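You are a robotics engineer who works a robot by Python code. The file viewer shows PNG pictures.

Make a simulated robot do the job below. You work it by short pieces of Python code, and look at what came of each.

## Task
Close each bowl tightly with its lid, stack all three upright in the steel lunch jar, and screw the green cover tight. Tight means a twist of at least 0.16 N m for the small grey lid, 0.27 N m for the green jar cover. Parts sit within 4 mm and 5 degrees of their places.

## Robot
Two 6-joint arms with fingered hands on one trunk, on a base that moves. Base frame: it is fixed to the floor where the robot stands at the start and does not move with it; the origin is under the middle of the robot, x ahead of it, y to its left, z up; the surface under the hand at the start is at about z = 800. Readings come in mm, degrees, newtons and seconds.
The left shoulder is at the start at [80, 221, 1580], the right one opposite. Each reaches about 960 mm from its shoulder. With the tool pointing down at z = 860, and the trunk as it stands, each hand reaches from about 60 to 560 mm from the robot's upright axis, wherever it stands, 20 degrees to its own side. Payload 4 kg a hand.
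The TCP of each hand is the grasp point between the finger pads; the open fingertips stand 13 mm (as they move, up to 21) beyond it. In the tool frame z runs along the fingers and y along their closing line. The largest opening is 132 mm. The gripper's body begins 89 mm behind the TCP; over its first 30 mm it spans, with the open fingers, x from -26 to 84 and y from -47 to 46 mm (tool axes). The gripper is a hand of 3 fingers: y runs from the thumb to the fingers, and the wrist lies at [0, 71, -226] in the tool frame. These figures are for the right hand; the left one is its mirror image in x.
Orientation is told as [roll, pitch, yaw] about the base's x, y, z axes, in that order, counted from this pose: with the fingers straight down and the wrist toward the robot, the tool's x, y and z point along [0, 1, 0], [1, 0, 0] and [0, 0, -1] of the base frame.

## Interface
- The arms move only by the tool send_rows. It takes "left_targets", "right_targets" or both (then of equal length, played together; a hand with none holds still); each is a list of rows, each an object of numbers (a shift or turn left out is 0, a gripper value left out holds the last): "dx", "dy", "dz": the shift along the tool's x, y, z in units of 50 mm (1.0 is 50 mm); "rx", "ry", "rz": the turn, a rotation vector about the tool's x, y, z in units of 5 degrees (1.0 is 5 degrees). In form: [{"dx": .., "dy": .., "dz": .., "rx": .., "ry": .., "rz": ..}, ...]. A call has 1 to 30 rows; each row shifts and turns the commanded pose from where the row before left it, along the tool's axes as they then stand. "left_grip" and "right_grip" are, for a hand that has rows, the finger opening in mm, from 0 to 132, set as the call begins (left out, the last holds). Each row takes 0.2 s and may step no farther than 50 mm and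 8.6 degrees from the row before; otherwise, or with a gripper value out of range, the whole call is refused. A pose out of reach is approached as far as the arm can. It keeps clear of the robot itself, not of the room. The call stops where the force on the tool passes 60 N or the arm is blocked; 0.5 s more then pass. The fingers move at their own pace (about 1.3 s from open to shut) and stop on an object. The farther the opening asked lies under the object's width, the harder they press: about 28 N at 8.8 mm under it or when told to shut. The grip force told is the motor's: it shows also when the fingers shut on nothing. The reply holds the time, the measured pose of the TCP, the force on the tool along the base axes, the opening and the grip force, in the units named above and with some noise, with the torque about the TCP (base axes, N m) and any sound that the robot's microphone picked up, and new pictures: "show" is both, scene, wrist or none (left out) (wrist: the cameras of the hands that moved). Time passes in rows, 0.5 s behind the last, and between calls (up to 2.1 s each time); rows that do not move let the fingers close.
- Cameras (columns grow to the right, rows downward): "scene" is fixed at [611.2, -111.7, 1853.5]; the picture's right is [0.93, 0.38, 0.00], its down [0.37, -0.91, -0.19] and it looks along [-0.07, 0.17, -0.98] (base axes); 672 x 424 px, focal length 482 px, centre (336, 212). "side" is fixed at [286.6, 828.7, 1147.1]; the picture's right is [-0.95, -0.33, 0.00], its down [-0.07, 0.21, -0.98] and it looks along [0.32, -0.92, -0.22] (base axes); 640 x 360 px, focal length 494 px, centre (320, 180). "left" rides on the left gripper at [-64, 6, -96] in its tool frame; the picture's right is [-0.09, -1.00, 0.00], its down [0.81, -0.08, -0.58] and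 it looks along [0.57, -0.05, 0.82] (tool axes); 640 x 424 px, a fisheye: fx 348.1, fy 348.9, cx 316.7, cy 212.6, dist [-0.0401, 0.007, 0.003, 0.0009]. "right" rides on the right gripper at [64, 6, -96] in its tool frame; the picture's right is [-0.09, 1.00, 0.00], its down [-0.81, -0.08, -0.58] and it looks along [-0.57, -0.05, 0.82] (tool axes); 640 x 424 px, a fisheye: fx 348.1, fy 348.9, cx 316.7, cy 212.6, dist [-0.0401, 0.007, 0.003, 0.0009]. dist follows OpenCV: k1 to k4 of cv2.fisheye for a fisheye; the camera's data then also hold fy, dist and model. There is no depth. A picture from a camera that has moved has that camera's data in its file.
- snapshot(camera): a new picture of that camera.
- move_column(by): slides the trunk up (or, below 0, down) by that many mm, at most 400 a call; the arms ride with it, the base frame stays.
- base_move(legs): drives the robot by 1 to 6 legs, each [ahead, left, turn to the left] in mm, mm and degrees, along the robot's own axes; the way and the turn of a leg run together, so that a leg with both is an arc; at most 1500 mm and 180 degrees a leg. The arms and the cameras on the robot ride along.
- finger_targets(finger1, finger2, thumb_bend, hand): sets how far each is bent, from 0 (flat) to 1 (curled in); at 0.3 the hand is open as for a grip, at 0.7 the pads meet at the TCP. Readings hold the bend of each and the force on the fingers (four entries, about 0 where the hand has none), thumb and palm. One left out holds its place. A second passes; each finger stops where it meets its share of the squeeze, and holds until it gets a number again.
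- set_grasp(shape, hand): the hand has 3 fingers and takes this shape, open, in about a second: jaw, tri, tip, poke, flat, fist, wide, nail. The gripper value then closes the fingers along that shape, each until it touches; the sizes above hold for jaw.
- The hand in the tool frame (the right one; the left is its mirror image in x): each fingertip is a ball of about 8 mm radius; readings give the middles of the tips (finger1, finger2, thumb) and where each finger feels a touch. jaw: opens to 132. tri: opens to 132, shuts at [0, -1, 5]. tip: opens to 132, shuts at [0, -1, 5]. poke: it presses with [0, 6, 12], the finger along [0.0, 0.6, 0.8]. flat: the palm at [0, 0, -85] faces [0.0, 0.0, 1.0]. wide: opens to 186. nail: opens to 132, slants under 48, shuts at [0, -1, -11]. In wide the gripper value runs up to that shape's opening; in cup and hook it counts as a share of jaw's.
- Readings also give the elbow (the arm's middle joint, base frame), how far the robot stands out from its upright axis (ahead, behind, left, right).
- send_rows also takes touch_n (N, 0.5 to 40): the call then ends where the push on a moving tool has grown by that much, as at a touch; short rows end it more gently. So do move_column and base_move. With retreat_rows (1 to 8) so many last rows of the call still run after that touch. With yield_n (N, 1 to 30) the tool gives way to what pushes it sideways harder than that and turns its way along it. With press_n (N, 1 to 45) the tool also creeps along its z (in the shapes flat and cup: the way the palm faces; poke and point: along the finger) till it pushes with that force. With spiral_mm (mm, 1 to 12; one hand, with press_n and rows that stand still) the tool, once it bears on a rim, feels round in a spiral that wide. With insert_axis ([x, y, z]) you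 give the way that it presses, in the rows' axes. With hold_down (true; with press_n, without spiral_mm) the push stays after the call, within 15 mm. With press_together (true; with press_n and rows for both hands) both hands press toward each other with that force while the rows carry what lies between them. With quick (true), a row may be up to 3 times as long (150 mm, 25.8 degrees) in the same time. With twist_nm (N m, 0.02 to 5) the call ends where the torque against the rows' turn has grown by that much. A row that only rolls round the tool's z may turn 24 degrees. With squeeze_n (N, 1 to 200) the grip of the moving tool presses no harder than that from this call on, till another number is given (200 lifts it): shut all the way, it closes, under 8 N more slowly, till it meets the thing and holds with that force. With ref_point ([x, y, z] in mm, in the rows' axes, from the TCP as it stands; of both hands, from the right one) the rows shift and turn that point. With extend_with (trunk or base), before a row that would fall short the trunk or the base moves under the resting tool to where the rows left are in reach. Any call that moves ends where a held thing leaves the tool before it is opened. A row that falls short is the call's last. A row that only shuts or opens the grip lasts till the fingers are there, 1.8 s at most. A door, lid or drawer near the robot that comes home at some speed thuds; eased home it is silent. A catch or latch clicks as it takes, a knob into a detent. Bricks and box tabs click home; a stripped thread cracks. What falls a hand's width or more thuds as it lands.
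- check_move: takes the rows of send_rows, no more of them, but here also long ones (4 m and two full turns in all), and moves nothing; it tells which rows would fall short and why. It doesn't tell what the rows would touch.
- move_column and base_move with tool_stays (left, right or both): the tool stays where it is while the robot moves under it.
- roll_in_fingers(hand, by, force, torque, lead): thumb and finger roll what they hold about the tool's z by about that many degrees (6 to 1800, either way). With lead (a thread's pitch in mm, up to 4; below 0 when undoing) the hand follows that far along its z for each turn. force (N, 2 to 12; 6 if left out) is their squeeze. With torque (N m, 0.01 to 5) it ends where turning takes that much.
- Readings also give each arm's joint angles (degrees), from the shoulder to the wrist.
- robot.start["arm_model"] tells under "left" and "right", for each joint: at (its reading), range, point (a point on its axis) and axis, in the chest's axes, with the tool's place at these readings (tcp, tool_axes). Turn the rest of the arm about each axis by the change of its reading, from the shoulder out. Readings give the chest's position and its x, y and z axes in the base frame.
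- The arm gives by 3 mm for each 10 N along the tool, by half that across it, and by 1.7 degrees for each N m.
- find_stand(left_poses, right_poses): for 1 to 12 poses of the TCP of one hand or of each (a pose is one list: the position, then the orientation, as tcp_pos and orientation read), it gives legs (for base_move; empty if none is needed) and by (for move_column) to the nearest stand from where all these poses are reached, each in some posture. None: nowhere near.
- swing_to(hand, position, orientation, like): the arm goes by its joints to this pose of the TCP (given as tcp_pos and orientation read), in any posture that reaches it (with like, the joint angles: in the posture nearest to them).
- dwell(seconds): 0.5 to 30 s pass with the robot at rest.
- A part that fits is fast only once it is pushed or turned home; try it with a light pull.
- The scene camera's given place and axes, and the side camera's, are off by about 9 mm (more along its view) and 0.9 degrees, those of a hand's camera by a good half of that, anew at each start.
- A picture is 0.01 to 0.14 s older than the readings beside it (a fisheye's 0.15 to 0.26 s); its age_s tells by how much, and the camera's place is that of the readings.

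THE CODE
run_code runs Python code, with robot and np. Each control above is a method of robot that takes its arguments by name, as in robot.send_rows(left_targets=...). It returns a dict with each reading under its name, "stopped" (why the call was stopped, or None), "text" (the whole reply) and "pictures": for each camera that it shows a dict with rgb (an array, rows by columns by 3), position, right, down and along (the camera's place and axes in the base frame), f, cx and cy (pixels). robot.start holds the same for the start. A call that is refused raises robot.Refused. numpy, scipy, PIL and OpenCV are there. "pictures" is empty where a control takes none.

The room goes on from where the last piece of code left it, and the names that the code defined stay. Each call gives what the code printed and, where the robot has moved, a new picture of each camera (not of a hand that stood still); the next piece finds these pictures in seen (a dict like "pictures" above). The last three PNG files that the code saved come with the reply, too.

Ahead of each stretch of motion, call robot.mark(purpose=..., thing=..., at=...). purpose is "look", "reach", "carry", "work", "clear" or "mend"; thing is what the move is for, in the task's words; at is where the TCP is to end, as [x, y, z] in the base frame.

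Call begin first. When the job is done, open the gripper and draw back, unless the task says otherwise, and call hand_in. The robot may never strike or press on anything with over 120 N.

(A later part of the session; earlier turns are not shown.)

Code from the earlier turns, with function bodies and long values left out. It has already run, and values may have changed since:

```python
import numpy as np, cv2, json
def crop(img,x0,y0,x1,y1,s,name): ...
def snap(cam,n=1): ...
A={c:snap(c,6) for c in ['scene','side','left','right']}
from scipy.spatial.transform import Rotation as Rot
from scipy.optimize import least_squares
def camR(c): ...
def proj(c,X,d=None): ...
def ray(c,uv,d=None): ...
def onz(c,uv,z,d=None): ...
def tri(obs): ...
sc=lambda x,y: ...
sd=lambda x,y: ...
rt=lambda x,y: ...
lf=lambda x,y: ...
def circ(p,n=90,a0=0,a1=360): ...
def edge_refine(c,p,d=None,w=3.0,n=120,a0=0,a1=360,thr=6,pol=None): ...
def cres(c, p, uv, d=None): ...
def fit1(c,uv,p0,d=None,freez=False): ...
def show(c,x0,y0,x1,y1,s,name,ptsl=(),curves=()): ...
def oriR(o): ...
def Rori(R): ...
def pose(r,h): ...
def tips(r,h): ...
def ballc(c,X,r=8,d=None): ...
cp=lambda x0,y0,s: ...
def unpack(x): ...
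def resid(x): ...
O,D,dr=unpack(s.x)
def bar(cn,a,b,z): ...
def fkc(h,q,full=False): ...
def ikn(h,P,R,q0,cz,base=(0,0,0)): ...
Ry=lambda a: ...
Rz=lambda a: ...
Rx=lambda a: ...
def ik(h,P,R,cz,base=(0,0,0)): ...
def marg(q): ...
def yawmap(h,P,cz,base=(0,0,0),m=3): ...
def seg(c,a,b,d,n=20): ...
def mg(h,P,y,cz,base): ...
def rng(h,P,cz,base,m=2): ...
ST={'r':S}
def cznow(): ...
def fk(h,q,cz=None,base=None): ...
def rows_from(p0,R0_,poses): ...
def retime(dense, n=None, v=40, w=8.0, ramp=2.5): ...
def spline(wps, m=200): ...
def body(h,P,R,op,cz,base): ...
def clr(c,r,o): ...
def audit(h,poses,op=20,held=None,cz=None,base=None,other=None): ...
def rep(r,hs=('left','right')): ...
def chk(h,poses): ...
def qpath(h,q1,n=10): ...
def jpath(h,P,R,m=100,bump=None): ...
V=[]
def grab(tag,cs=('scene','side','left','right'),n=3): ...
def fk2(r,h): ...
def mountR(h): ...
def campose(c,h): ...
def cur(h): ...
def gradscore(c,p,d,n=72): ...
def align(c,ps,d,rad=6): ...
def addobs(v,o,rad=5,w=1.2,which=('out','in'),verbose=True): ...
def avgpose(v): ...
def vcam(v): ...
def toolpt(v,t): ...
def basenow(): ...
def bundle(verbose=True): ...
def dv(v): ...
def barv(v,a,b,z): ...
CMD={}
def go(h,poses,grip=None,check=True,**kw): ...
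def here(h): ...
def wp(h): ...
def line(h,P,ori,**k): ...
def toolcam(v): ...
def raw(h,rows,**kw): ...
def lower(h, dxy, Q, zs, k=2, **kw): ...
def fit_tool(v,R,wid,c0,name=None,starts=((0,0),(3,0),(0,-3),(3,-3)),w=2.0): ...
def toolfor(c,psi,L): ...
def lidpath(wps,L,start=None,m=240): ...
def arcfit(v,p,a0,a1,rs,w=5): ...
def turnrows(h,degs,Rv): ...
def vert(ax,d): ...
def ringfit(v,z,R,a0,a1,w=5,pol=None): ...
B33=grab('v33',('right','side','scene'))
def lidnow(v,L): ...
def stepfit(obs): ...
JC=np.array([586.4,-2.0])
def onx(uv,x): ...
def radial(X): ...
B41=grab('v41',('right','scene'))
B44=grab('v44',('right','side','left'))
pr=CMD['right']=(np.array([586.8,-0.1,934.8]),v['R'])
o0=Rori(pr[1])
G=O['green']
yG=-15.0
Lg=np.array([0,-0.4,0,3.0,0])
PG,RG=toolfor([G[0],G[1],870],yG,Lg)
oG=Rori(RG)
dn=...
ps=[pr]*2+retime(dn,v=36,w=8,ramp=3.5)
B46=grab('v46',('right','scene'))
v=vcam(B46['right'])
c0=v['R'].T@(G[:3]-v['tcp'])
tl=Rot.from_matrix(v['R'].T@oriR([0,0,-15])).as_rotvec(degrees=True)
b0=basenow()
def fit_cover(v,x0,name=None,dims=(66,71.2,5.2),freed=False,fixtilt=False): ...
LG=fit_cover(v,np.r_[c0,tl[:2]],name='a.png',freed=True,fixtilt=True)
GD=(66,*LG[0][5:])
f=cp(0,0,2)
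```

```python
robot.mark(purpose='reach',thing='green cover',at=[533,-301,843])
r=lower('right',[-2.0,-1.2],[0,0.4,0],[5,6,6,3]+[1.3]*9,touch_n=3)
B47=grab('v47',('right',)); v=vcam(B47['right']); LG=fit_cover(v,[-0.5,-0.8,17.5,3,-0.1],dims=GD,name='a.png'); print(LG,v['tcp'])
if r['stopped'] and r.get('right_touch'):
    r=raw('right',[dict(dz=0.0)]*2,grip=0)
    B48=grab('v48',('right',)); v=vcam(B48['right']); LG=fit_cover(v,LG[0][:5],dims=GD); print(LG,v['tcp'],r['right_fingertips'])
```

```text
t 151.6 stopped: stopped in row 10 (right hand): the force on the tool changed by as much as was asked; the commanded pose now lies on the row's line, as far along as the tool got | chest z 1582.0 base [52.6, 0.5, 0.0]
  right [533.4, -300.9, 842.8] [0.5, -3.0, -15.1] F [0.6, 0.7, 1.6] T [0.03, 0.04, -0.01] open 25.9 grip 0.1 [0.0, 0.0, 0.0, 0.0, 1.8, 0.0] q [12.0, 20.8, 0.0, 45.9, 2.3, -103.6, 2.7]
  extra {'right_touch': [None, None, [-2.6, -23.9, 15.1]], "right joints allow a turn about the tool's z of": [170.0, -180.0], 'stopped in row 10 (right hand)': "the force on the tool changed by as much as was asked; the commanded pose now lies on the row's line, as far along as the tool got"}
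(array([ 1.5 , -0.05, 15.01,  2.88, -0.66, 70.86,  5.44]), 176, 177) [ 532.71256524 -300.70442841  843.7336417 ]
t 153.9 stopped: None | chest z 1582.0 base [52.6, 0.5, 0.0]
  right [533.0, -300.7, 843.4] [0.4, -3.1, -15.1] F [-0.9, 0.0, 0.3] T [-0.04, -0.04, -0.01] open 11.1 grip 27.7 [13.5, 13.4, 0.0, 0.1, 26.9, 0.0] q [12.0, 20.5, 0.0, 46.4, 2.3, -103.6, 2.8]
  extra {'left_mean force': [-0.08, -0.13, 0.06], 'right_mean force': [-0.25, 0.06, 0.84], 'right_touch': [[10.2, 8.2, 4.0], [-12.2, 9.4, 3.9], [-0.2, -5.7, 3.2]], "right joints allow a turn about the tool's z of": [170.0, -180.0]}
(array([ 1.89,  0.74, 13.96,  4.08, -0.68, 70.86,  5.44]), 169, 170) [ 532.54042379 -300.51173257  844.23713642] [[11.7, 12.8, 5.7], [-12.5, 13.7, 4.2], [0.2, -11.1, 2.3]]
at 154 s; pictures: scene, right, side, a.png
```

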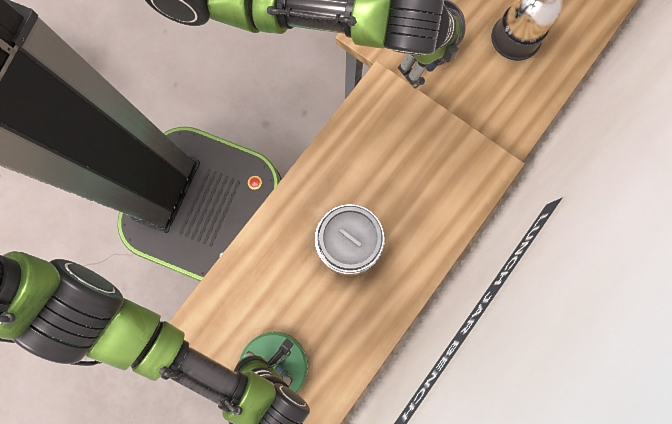

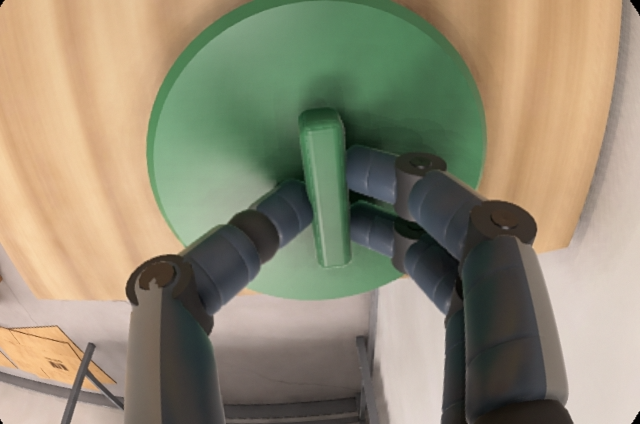

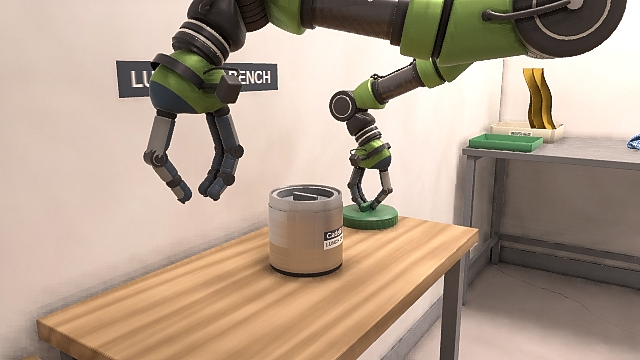

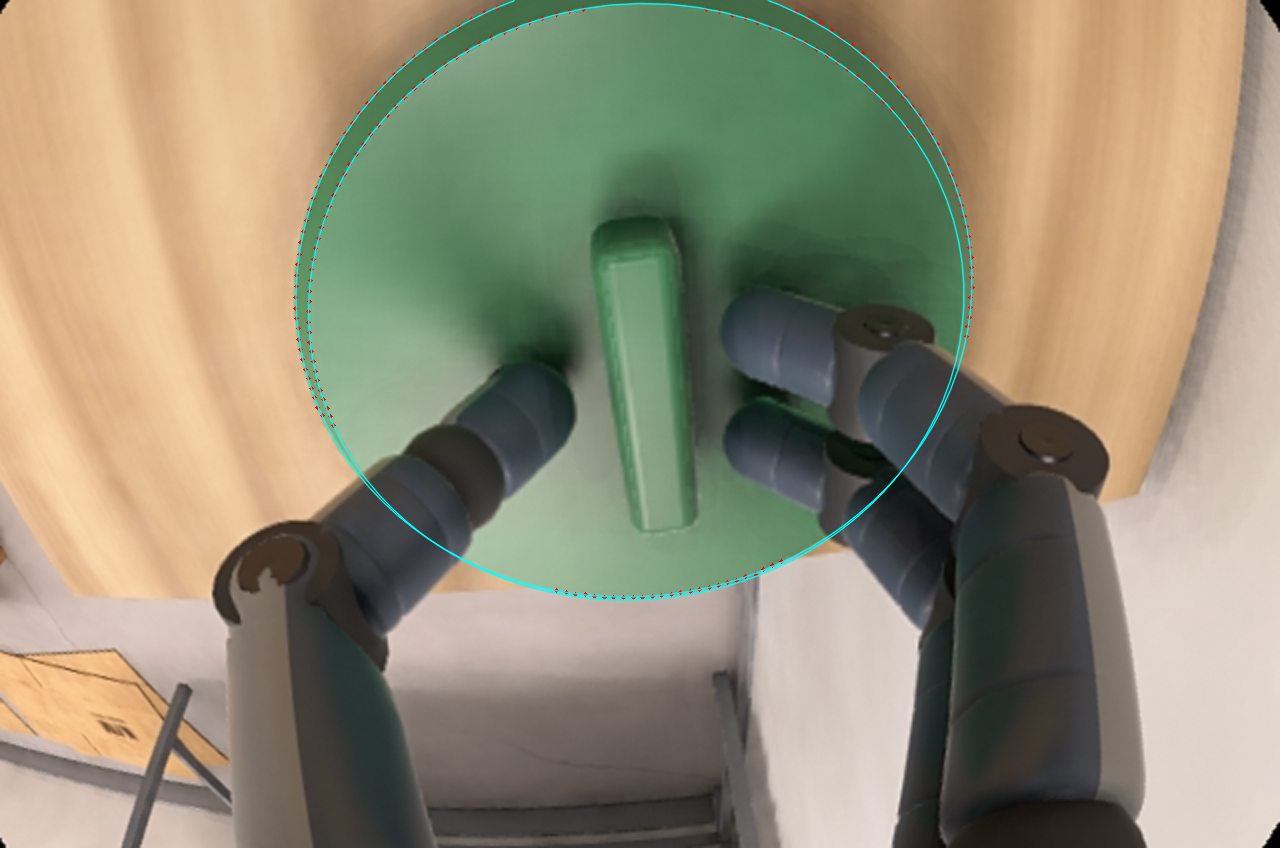

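```python
CMD['right']=(np.array([532.9,-300.6,843.6]),v['R']); Lx=LG[0][:5]+[0,0,0,0.7,0]; c0=lidnow(v,LG[0][:5])[0]; print(c0)
dn=lidpath([[*c0,-15.1],[534,-298,845,-8],[539,-286,858,35],[556,-240,905,85],[585,-165,975,135],[611,-60,991,177],[JC[0]+31.5,JC[1],983,192]],Lx,CMD['right'])
ps=retime(dn,n=30,v=30,w=8.4,ramp=3.5); audit('right',ps,14,held=(71,43))
rw=rows_from(*CMD['right'],ps); mx=max(5*np.linalg.norm([x['rx'],x['ry'],x['rz']]) for x in rw); print(mx,max(50*np.linalg.norm([x['dx'],x['dy'],x['dz']]) for x in rw))
robot.mark(purpose='carry',thing='green cover',at=[586,-2,964])
r=go('right',ps,**({'quick':True} if mx>8.55 else {}))
if r['stopped'] is None:
    r=rep(robot.base_move(legs=[[-32,0,0]]))
B49=grab('v49'); v=vcam(B49['right']); LG=fit_cover(v,Lx,dims=GD,name='b.png'); print(LG,v['tcp'],ps[-1][0])
lc,axl=lidnow(v,LG[0][:5]); print(lc,axl,'bottom',lc+28.5*axl)
show(B49['side'],250,130,370,230,10,'a.png',curves=[proj(B49['side'],circ(O['jar']),D['side']),proj(B49['side'],circ([*lc,66]),D['side']),proj(B49['side'],circ([*(lc+28.5*axl),70.9]),D['side'])])
```

```text
[ 534.48378509 -298.98952916  830.34802041]
right 30 rows; margins [10, 9, 8, 8, 9, 10, 11, 13, 14, 15, 17, 19, 20, 22, 24, 26, 28, 30, 32, 34, 36, 39, 38, 32, 26, 21, 15, 10, 8, 7] {'wall': (85, 'wrist', 0), 'table': (34, 'tip', 0), 'jar': (43, 'tip', 29), 'arm': (158, 'wrist/wrist', 29), 'held-jar': (12, 'held', 21)}
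7.627701751361306 25.319186760057466
t 160.5 stopped: None | chest z 1581.2 base [52.6, 0.5, 0.0]
  right [617.5, 0.3, 998.6] [0.3, -4.5, -167.9] F [0.2, -0.2, -1.4] T [0.03, 0.0, 0.0] open 11.0 grip 27.9 [13.2, 13.1, 0.0, 0.0, 26.7, 0.0] q [-25.9, 15.7, 0.0, 80.6, -9.3, -61.7, -164.4]
  extra {'right_touch': [[11.4, 7.9, 4.4], [-12.1, 7.8, 4.5], [0.3, -5.5, 3.9]], "right joints allow a turn about the tool's z of": [340.0, 0.0]}
t 162.2 stopped: None | chest z 1580.5 base [15.7, -2.9, 0.3]
  left [570.8, 329.3, 1018.3] [-0.2, -0.4, -122.1] F [1.1, -0.2, -0.4] T [0.01, 0.01, -0.01] open 15.2 grip 0.1 [0.1, 0.0, 0.0, 0.0, 0.0, 0.0] q [6.5, 8.5, 0.0, 92.7, -31.0, -76.1, -127.9]
  right [588.0, -0.6, 998.7] [0.3, -4.6, -168.0] F [0.6, 0.1, -0.6] T [-0.01, 0.02, -0.01] open 11.0 grip 28.4 [13.3, 13.1, 0.1, 0.1, 26.8, 0.0] q [-25.8, 15.9, 0.0, 80.2, -9.3, -61.7, -164.4]
  extra {'right_touch': [[10.7, 7.3, 4.0], [-11.7, 8.2, 4.3], [0.5, -5.4, 3.7]]}
(array([ 1.84,  0.29, 14.23,  4.23, -0.94, 70.86,  5.44]), 150, 156) [587.72422549   0.33462916 998.68271481] [619.33098102   0.40505945 996.82639803]
[586.73907309  -1.82503997 984.52899077] [-0.00772989  0.01036279 -0.99991643] bottom [586.51877134  -1.52970057 956.0313726 ]
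at 162 s; pictures: scene, right, left, side, b.png, a.png
```

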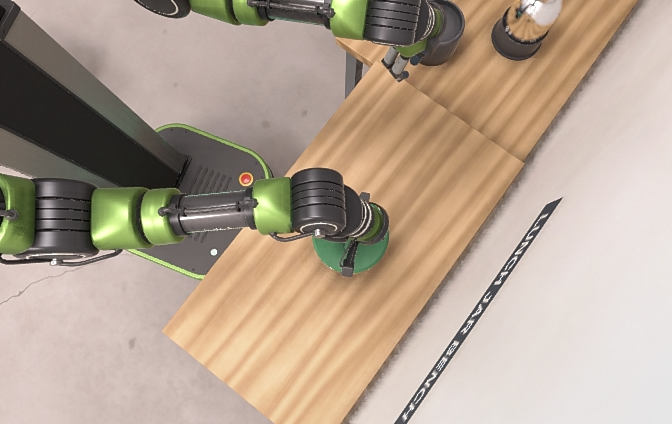

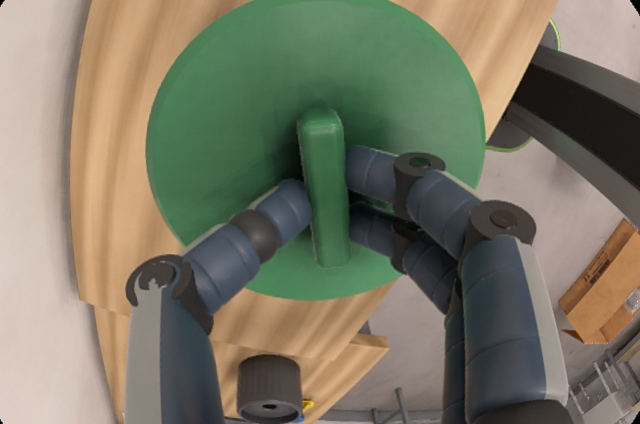

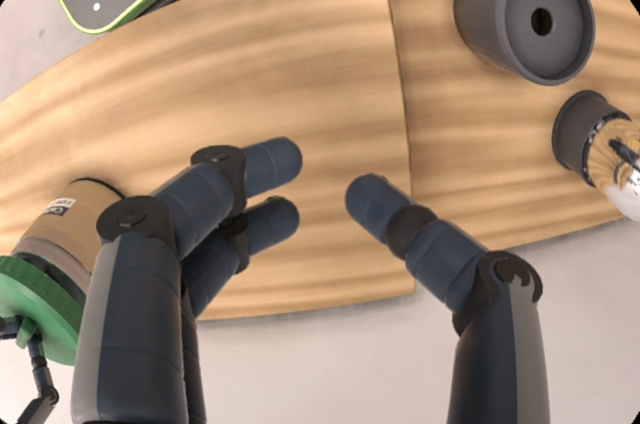

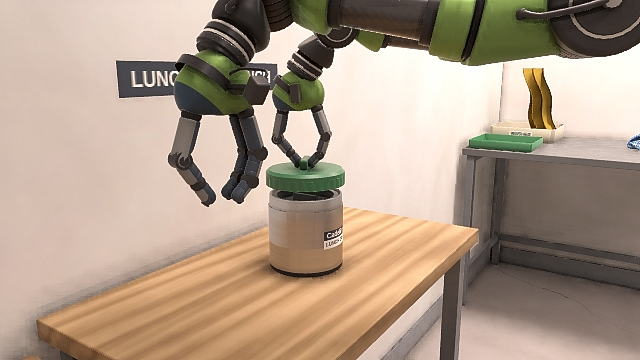

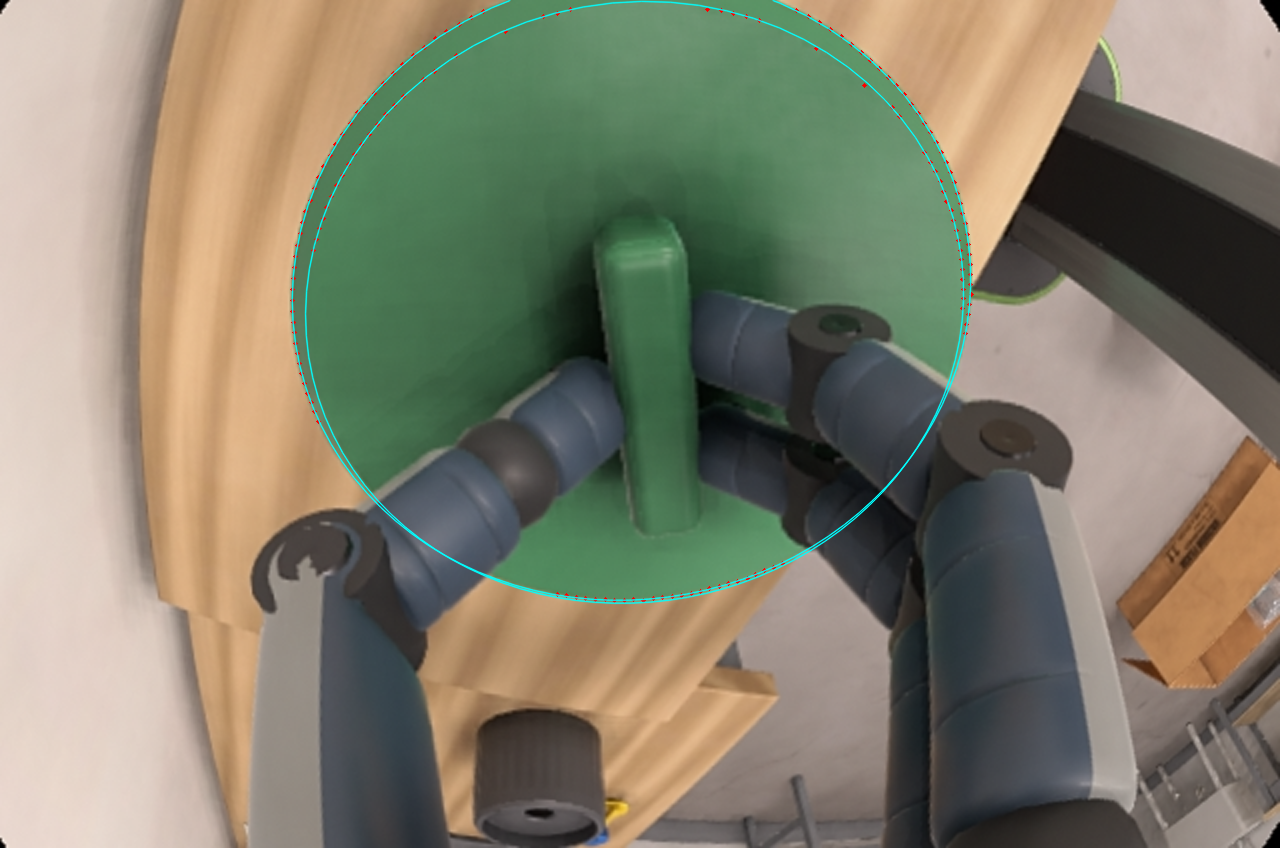

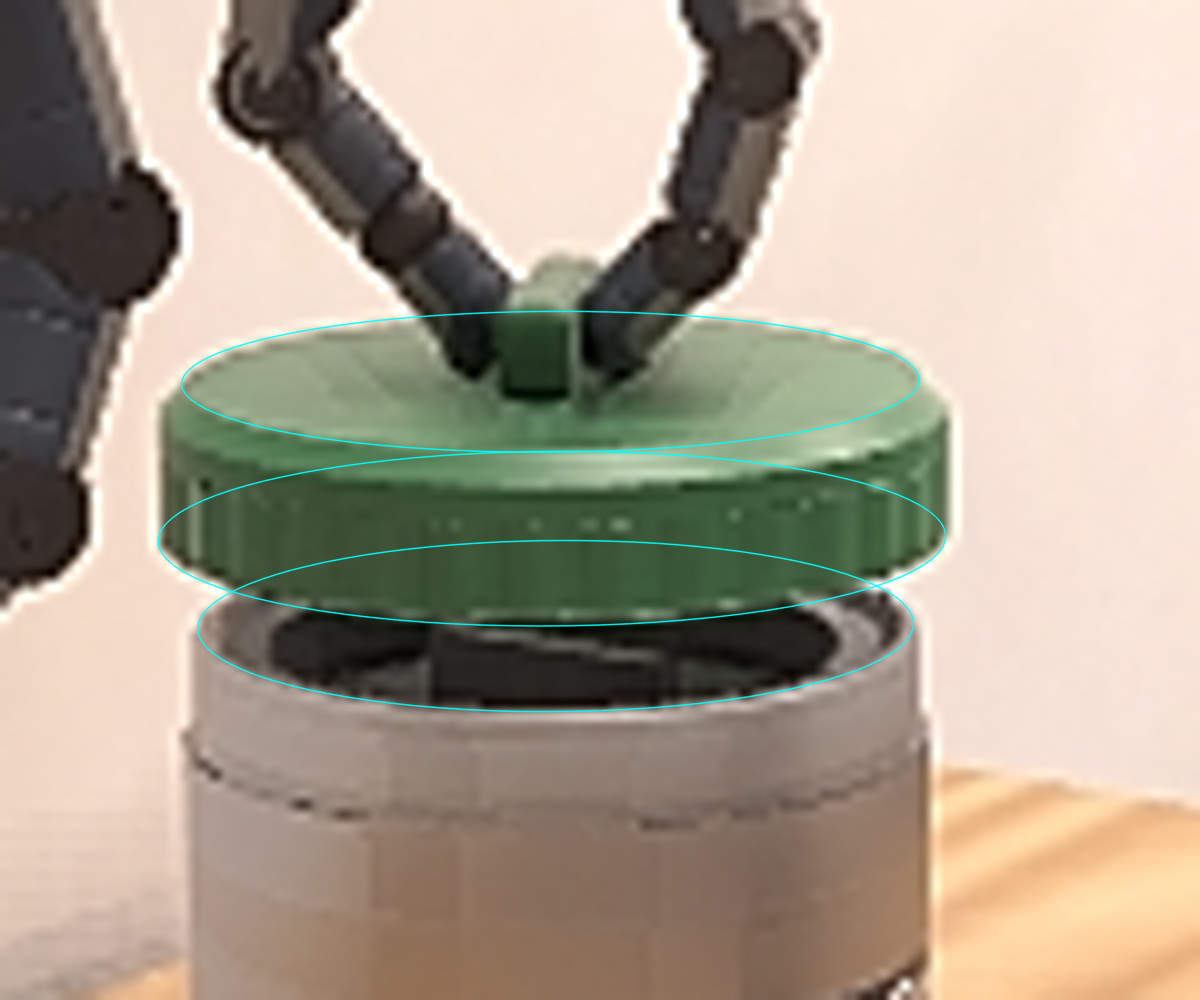

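```python
sv=dict(B49['scene']); im=sv['f32']; gr=(im[...,1]-im[...,0])/(im.sum(2)+30)*600; sv['f32']=np.dstack([gr,gr*0,gr*0]).astype(np.float32)
p=np.array([*lc[:2],978.5,70.9]); e=edge_refine(sv,p,D['scene'],w=2,pol=[-1,0,0],thr=25,a0=-190,a1=20); pf,res=fit1(sv,e,p,D['scene']); print(pf,len(e),np.median(abs(res)))
# same measure on the jar's bright rim
show(B49['scene'],305,195,395,285,10,'a.png',[e],curves=[proj(sv,circ([*JC,978.5,70.9]),D['scene'])])
print(basenow(),cznow())
Lx=LG[0][:5].copy()
for z in(952,945,938): print(z,[(y,(lambda s:s[0][0][[3,5,6]].round(0).astype(int).tolist() if s else None)(ik('right',*toolfor([*JC,z],y,Lx),cznow(),basenow()))) for y in(-145,0,25,50,192)])
CMD['right']=(v['tcp'],v['R'])
for z in(950,940):
  print(robot.check_move(right_targets=rows_from(*CMD['right'],[toolfor([*JC,z],y,Lx) for y in range(192,-146,-14)]))['text'][:300])
```

```text
[586.42095417  -0.585025   978.5         69.94300773] 90 0.10261512397377592
(np.float64(16.4), np.float64(1.2999999999999998), np.float64(0.005729577932209639)) 1580.5
952 [(-145, [74, -55, 166]), (0, [41, -111, 22]), (25, [38, -112, -2]), (50, [39, -110, -26]), (192, [74, -56, -163])]
945 [(-145, [73, -54, 166]), (0, [39, -110, 22]), (25, [35, -110, -2]), (50, [37, -108, -25]), (192, [72, -55, -163])]
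938 [(-145, [72, -53, 165]), (0, [36, -108, 21]), (25, [31, -108, -2]), (50, [33, -106, -25]), (192, [71, -54, -163])]
every row is in reach
right fingertips at the last pose, as now bent (base frame): [[582.0, -18.0, 959.0], [567.0, 2.0, 959.0], [594.0, 6.0, 959.0]]
every row is in reach
right fingertips at the last pose, as now bent (base frame): [[582.0, -18.0, 949.0], [567.0, 2.0, 949.0], [594.0, 6.0, 950.0]]
at 162 s; pictures: scene, side, a.png
```

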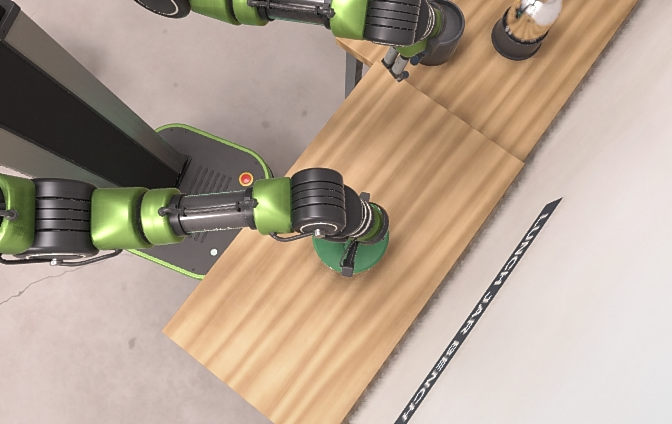

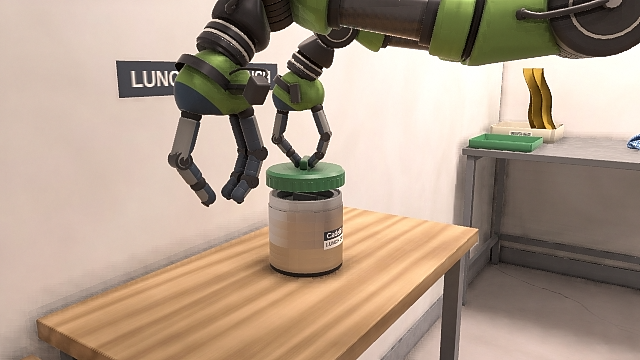

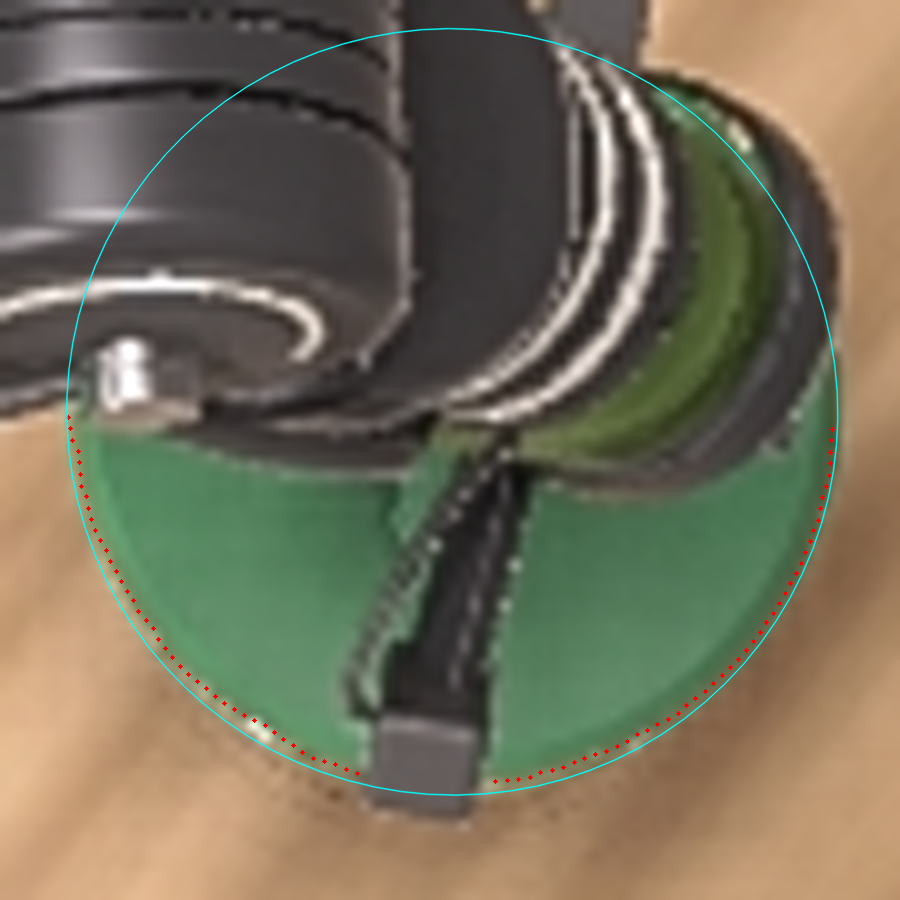

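```python
Pn,Rn=toolfor([lc[0]-0.2,lc[1]-1.0,lc[2]],192,Lx)
dt=v['R'].T@np.r_[(Pn-v['tcp'])[:2],0]; dq=Rot.from_matrix(v['R'].T@Rn).as_rotvec(degrees=True); print(dt,dq)
robot.mark(purpose='carry',thing='green cover',at=[587,-1,963])
r=lower('right',dt[:2],dq,[3,4,4,3]+[2.5]*6+[1.5]*8,touch_n=4)
B50=grab('v50',('right','side')); v=vcam(B50['right']); LG=fit_cover(v,Lx,dims=GD); print(LG,v['tcp'])
lc,axl=lidnow(v,LG[0][:5]); print(lc,axl,'bottom',lc+28.5*axl)
show(B50['side'],250,160,370,290,9,'a.png',curves=[proj(B50['side'],circ([*JC,920,68]),D['side']),proj(B50['side'],circ([*lc,66]),D['side'])])
```

```text
[0.7707315  0.47780614 0.04152109] [0.30840483 0.66791267 0.09592245]
t 165.1 stopped: stopped in row 12 (right hand): the force on the tool changed by as much as was asked; the commanded pose now lies on the row's line, as far along as the tool got | chest z 1581.1 base [15.9, -2.9, 0.3]
  right [587.7, -1.4, 970.1] [1.0, -4.0, -168.0] F [-0.5, -0.4, 0.2] T [0.06, -0.12, 0.01] open 10.9 grip 27.6 [14.1, 13.4, 0.0, 0.0, 28.7, 0.0] q [-26.1, 15.6, 0.0, 75.9, -10.8, -56.7, -163.1]
  extra {'right_touch': [[10.6, 8.3, 3.6], [-12.2, 7.9, 4.3], [-0.3, -6.4, 4.6]], "right joints allow a turn about the tool's z of": [120.0, 0.0], 'stopped in row 12 (right hand)': "the force on the tool changed by as much as was asked; the commanded pose now lies on the row's line, as far along as the tool got"}
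(array([ 1.77, -0.06, 14.36,  3.8 , -1.2 , 70.86,  5.44]), 145, 146) [587.23181705  -0.50300565 970.21558154]
[586.74960314  -2.65810923 955.91631239] [-0.0031185   0.00388757 -0.99998758] bottom [586.66072581  -2.5473135  927.41666634]
at 165 s; pictures: scene, right, side, a.png
```

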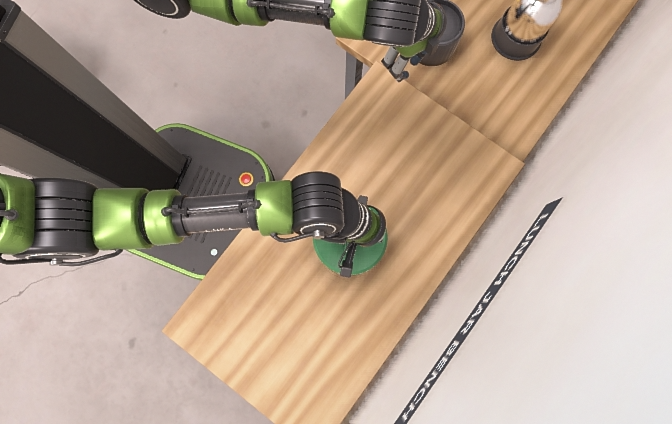

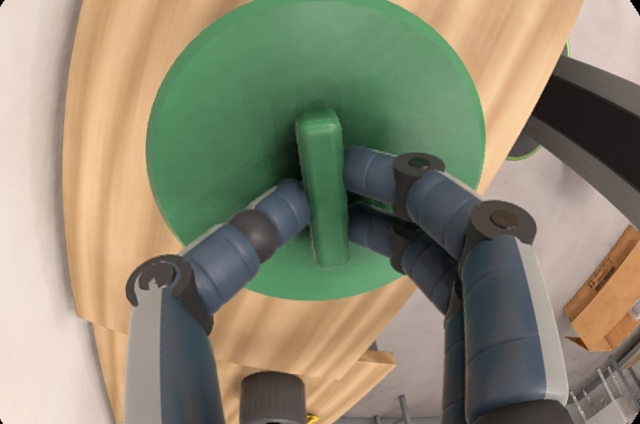

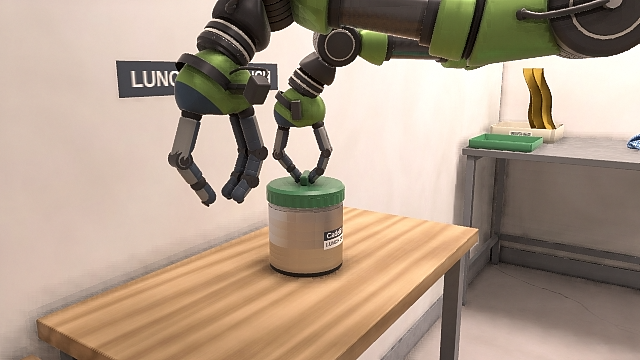

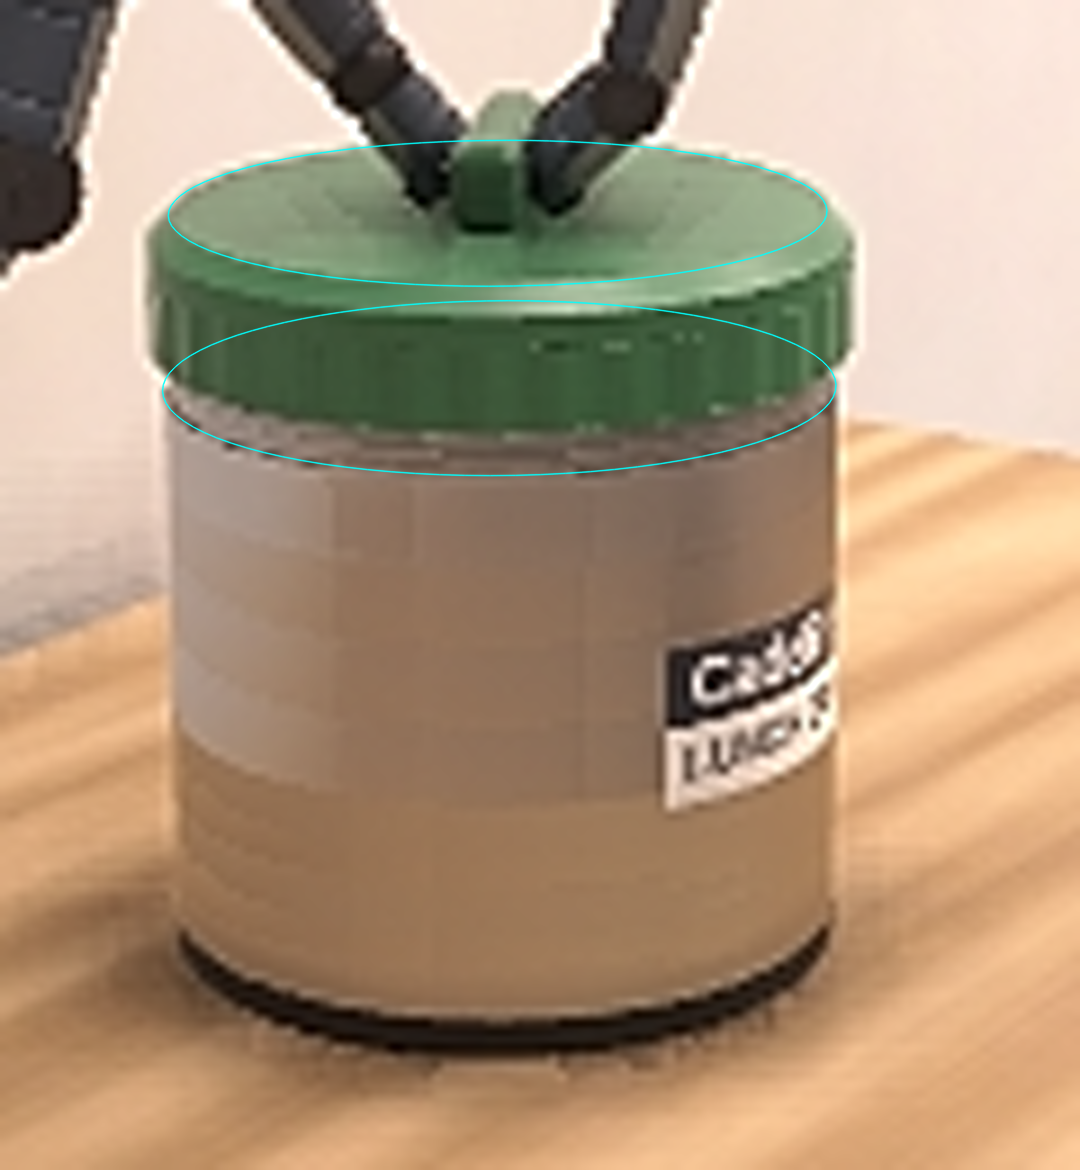

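```python
Lx=LG[0][:5].copy()
Rv=Rot.from_matrix(np.array([CMD['right'][1],v['R']])).mean().as_matrix()
rows,ax=turnrows('right',[0,0,3,6]+[8.4]*26,Rv); print(ax)
ref=Lx[:3]-ax*Lx[2]/ax[2]; print(ref)
robot.mark(purpose='work',thing='green cover',at=[586,-2,966])
r=raw('right',rows,press_n=16,insert_axis=ax.round(4).tolist(),twist_nm=0.18,ref_point=[float(x) for x in ref])
B51=grab('v51',('right','side')); v=vcam(B51['right']); LG=fit_cover(v,Lx,dims=GD); print(LG,v['tcp'])
lc,axl=lidnow(v,LG[0][:5]); print(lc,axl,'bottom',lc+28.5*axl)
show(B51['side'],250,160,370,290,9,'a.png',curves=[proj(B50['side'],circ([*JC,920,68]),D['side'])])
```

```text
[-0.01643033 -0.07112997  0.99733173]
[2.00657084 0.96415909 0.        ]
t 171.7 stopped: None | chest z 1581.1 base [16.0, -2.9, 0.3]
  right [585.3, -4.2, 967.7] [0.9, -3.9, -35.2] F [-2.5, -3.2, 14.1] T [0.05, 0.17, 0.07] open 12.1 grip 27.5 [14.8, 15.0, 0.1, 0.0, 39.5, 0.1] q [-19.0, 30.8, 0.0, 51.9, 29.9, -103.2, 55.4]
  extra {'right_touch': [[11.0, 7.7, 4.1], [-12.5, 8.0, 4.1], [-1.3, -8.1, 5.8]], "right joints allow a turn about the tool's z of": [110.0, -230.0]}
(array([ 1.8 , -0.15, 13.7 ,  4.02, -1.36, 70.86,  5.44]), 174, 174) [584.71503912  -3.60621455 968.54274837]
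[586.49670299  -2.41817936 954.89112773] [-0.00754038 -0.00612517 -0.99995281] bottom [586.28180204  -2.59274672 926.3924726 ]
at 172 s; pictures: scene, right, side, a.png
```

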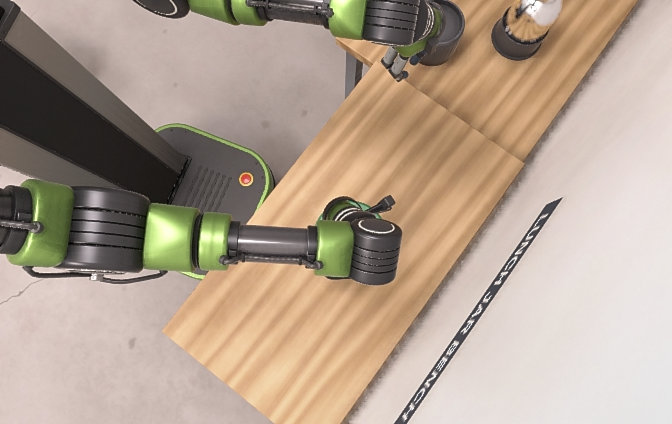

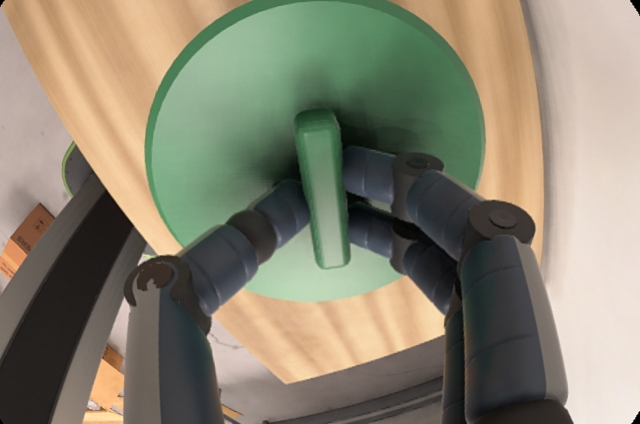

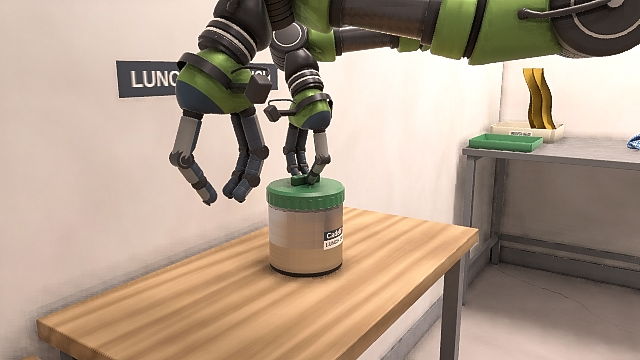

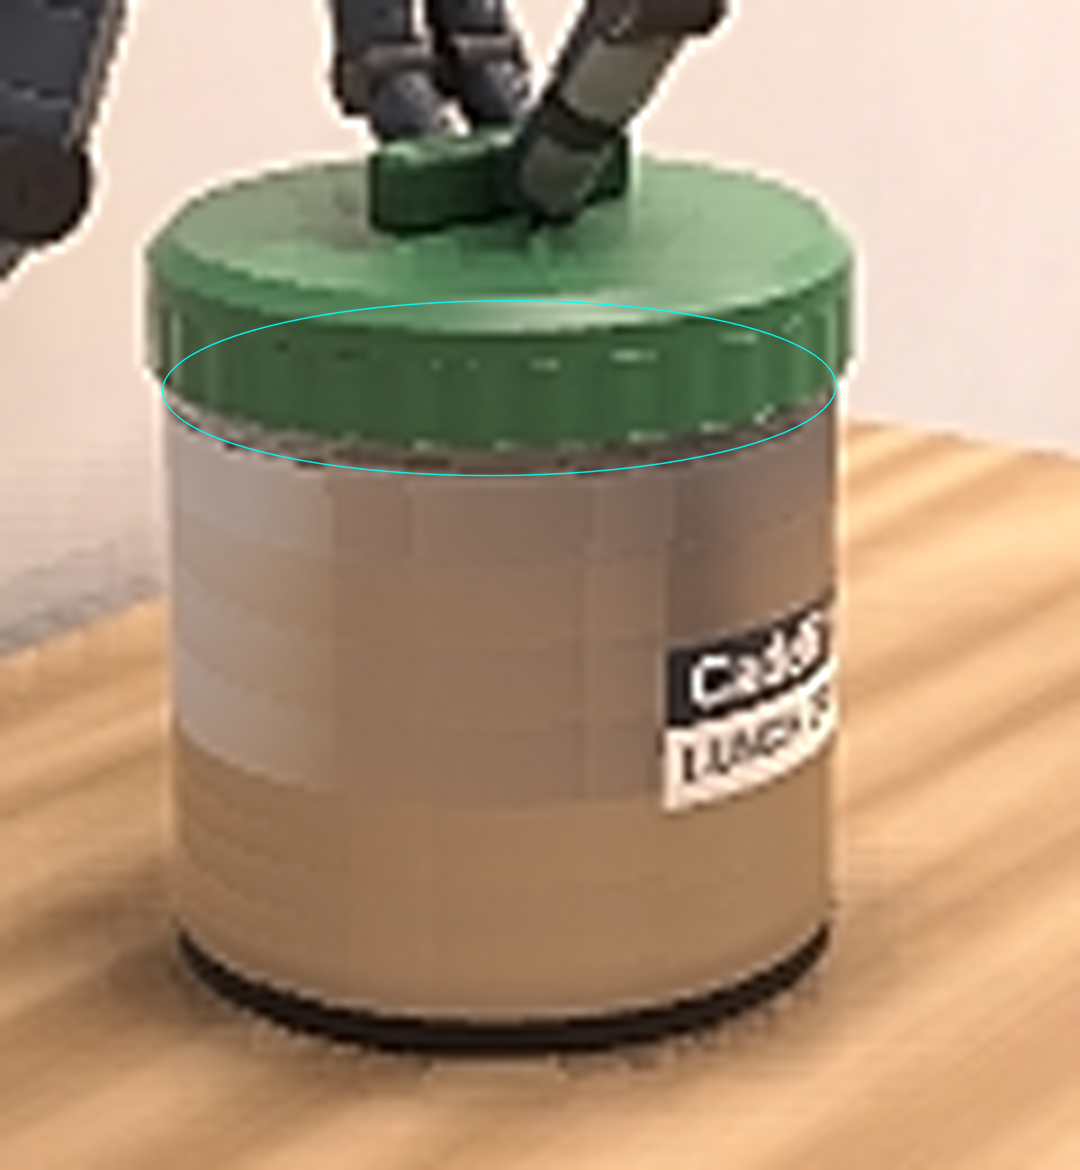

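```python
print(ax, ref, LG[0][:5])
s=robot.snapshot(camera='side')
print(s['text'][:1500])
```

```text
[-0.01643033 -0.07112997  0.99733173] [2.00657084 0.96415909 0.        ] [ 1.8  -0.15 13.7   4.02 -1.36]
taken
at 172 s; pictures: none, as the robot has not moved
```

```python
ph,Rh=here('right')
robot.mark(purpose='work',thing='green cover',at=[float(x) for x in ph-[0,0,1]])
rows,ax=turnrows('right',[3,6]+[7]*14+[3],Rv)
print(ax)
r=raw('right',rows,press_n=18,insert_axis=ax.round(4).tolist(),twist_nm=0.2,ref_point=[float(x) for x in ref],show='both')
print(r['text'])
```

```text
[-0.01643033 -0.07112997  0.99733173]
t 175.7 stopped: None | chest z 1582.1 base [15.9, -2.9, 0.3]
  right [587.5, -0.5, 965.1] [1.1, -3.9, -145.4] F [-2.2, -1.1, 15.9] T [0.0, 0.11, 0.04] open 12.2 grip 27.9 [15.1, 16.1, 0.0, 0.0, 31.7, 0.1] q [-23.6, 15.8, 0.0, 74.7, 6.9, -54.9, 166.4]
  extra {'right_touch': [[10.7, 7.6, 3.7], [-11.4, 8.8, 4.5], [-0.1, -6.1, 3.9]], "right joints allow a turn about the tool's z of": [0.0, -120.0]}
time_s: 175.7
left_tcp_pos: [568.1, 329.4, 1019.5]
left_orientation: [-0.1, -0.2, -122.1]
left_wrist_force: [-0.1, -1.2, 0.6]
left_wrist_torque: [0.02, 0.02, 0.01]
left_opening: 15.2
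left_grasp_force: 0.1
left_shape: jaw
left_bend: [0.65, 0.66, 0.65]
left_finger forces: [0.0, 0.0, 0.1, 0.1, 0.0, 0.0]
left_fingertips: [[-11.4, 16.2, 5.0], [12.5, 14.7, 4.4], [0.2, -16.3, 4.1]]
left_joint angles: [6.5, 8.6, 0.0, 92.7, -31.0, -76.1, -127.9]
left_elbow: [191.0, 231.0, 1216.9]
right_tcp_pos: [587.5, -0.5, 965.1]
right_orientation: [1.1, -3.9, -145.4]
right_wrist_force: [-2.2, -1.1, 15.9]
right_wrist_torque: [0.0, 0.11, 0.04]
right_opening: 12.2
right_grasp_force: 27.9
right_shape: jaw
right_bend: [0.67, 0.67, 0.67]
right_finger forces: [15.1, 16.1, 0.0, 0.0, 31.7, 0.1]
right_fingertips: [[11.8, 12.7, 4.1], [-11.7, 14.1, 5.2], [-0.1, -10.9, 2.4]]
right_touch: [[10.7, 7.6, 3.7], [-11.4, 8.8, 4.5], [-0.1, -6.1, 3.9]]
right_joint angles: [-23.6, 15.8, 0.0, 74.7, 6.9, -54.9, 166.4]
right_elbow: [223.3, -162.8, 1232.3]
right joints allow a turn about the tool's z of: [0.0, -120.0]
trunk travel left (down, up): [-834.0, 6.0]
robot x, y, heading: [15.9, -2.9, 0.3]
stands out: [628.0, 290.0, 387.0, 315.0]
chest position: [19.5, 0.2, 1582.1]
chest axes: [[1.0, 0.0, -0.0007], [0.0, 1.0, -0.0003], [0.0007, 0.0003, 1.0]]
at 176 s; pictures: scene, right, side
```

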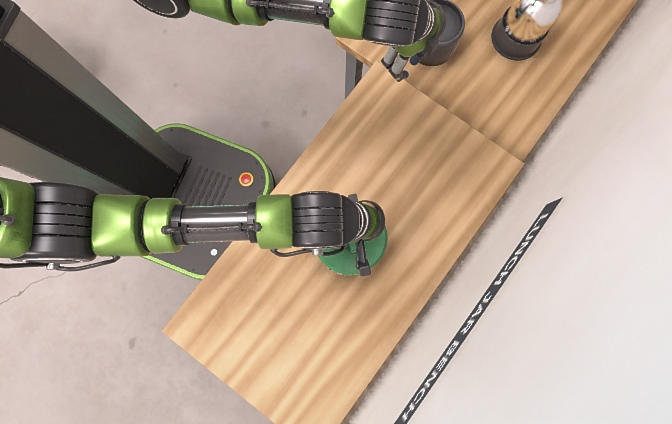

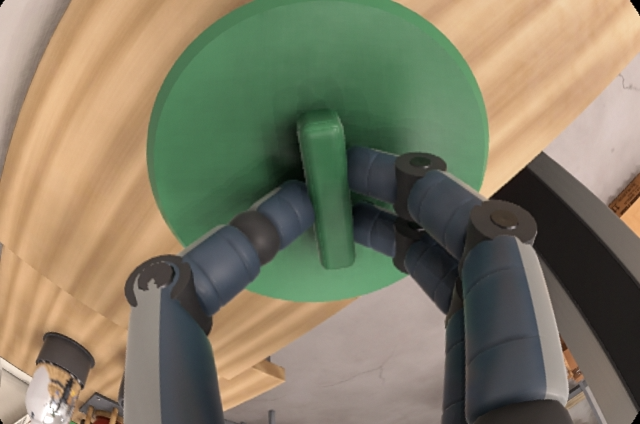

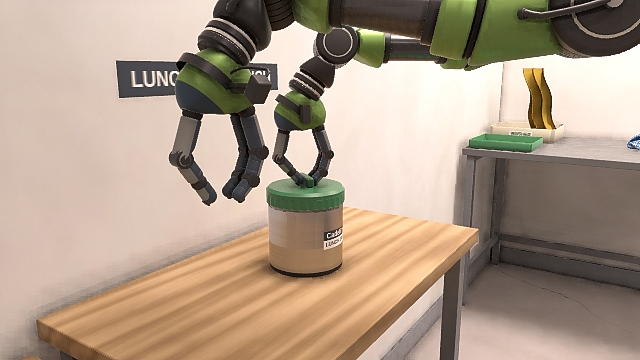

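```python
g=grab('cov_s2',('side','right','left','scene'))
v=vcam(g['right'])
L,ni,nn=fit_cover(v,LG[0][:5],dims=GD,name='/tmp/c.png'); print(L,ni,nn)
print(lidnow(v,L[:5]))
show(g['side'],250,160,370,290,9,'/tmp/s.png')
print([x['tag'] for x in V[-14:]])
print(ST['r']['right_wrist_force'],ST['r']['right_wrist_torque'],here('right')[0])
```

```text
[ 1.83  1.23 12.96  4.09 -0.98 70.86  5.44] 152 155
(array([586.43682149,  -3.14837649, 952.6006861 ]), array([ 0.00407285,  0.00045828, -0.9999916 ]))
['v47', 'v48', 'v49', 'v49', 'v49', 'v49', 'v50', 'v50', 'v51', 'v51', 'cov_s2', 'cov_s2', 'cov_s2', 'cov_s2']
[-2.2, -1.1, 15.9] [0.0, 0.11, 0.04] [586.98625148  -0.24474676 965.410466  ]
at 176 s; pictures: c.png, s.png
```

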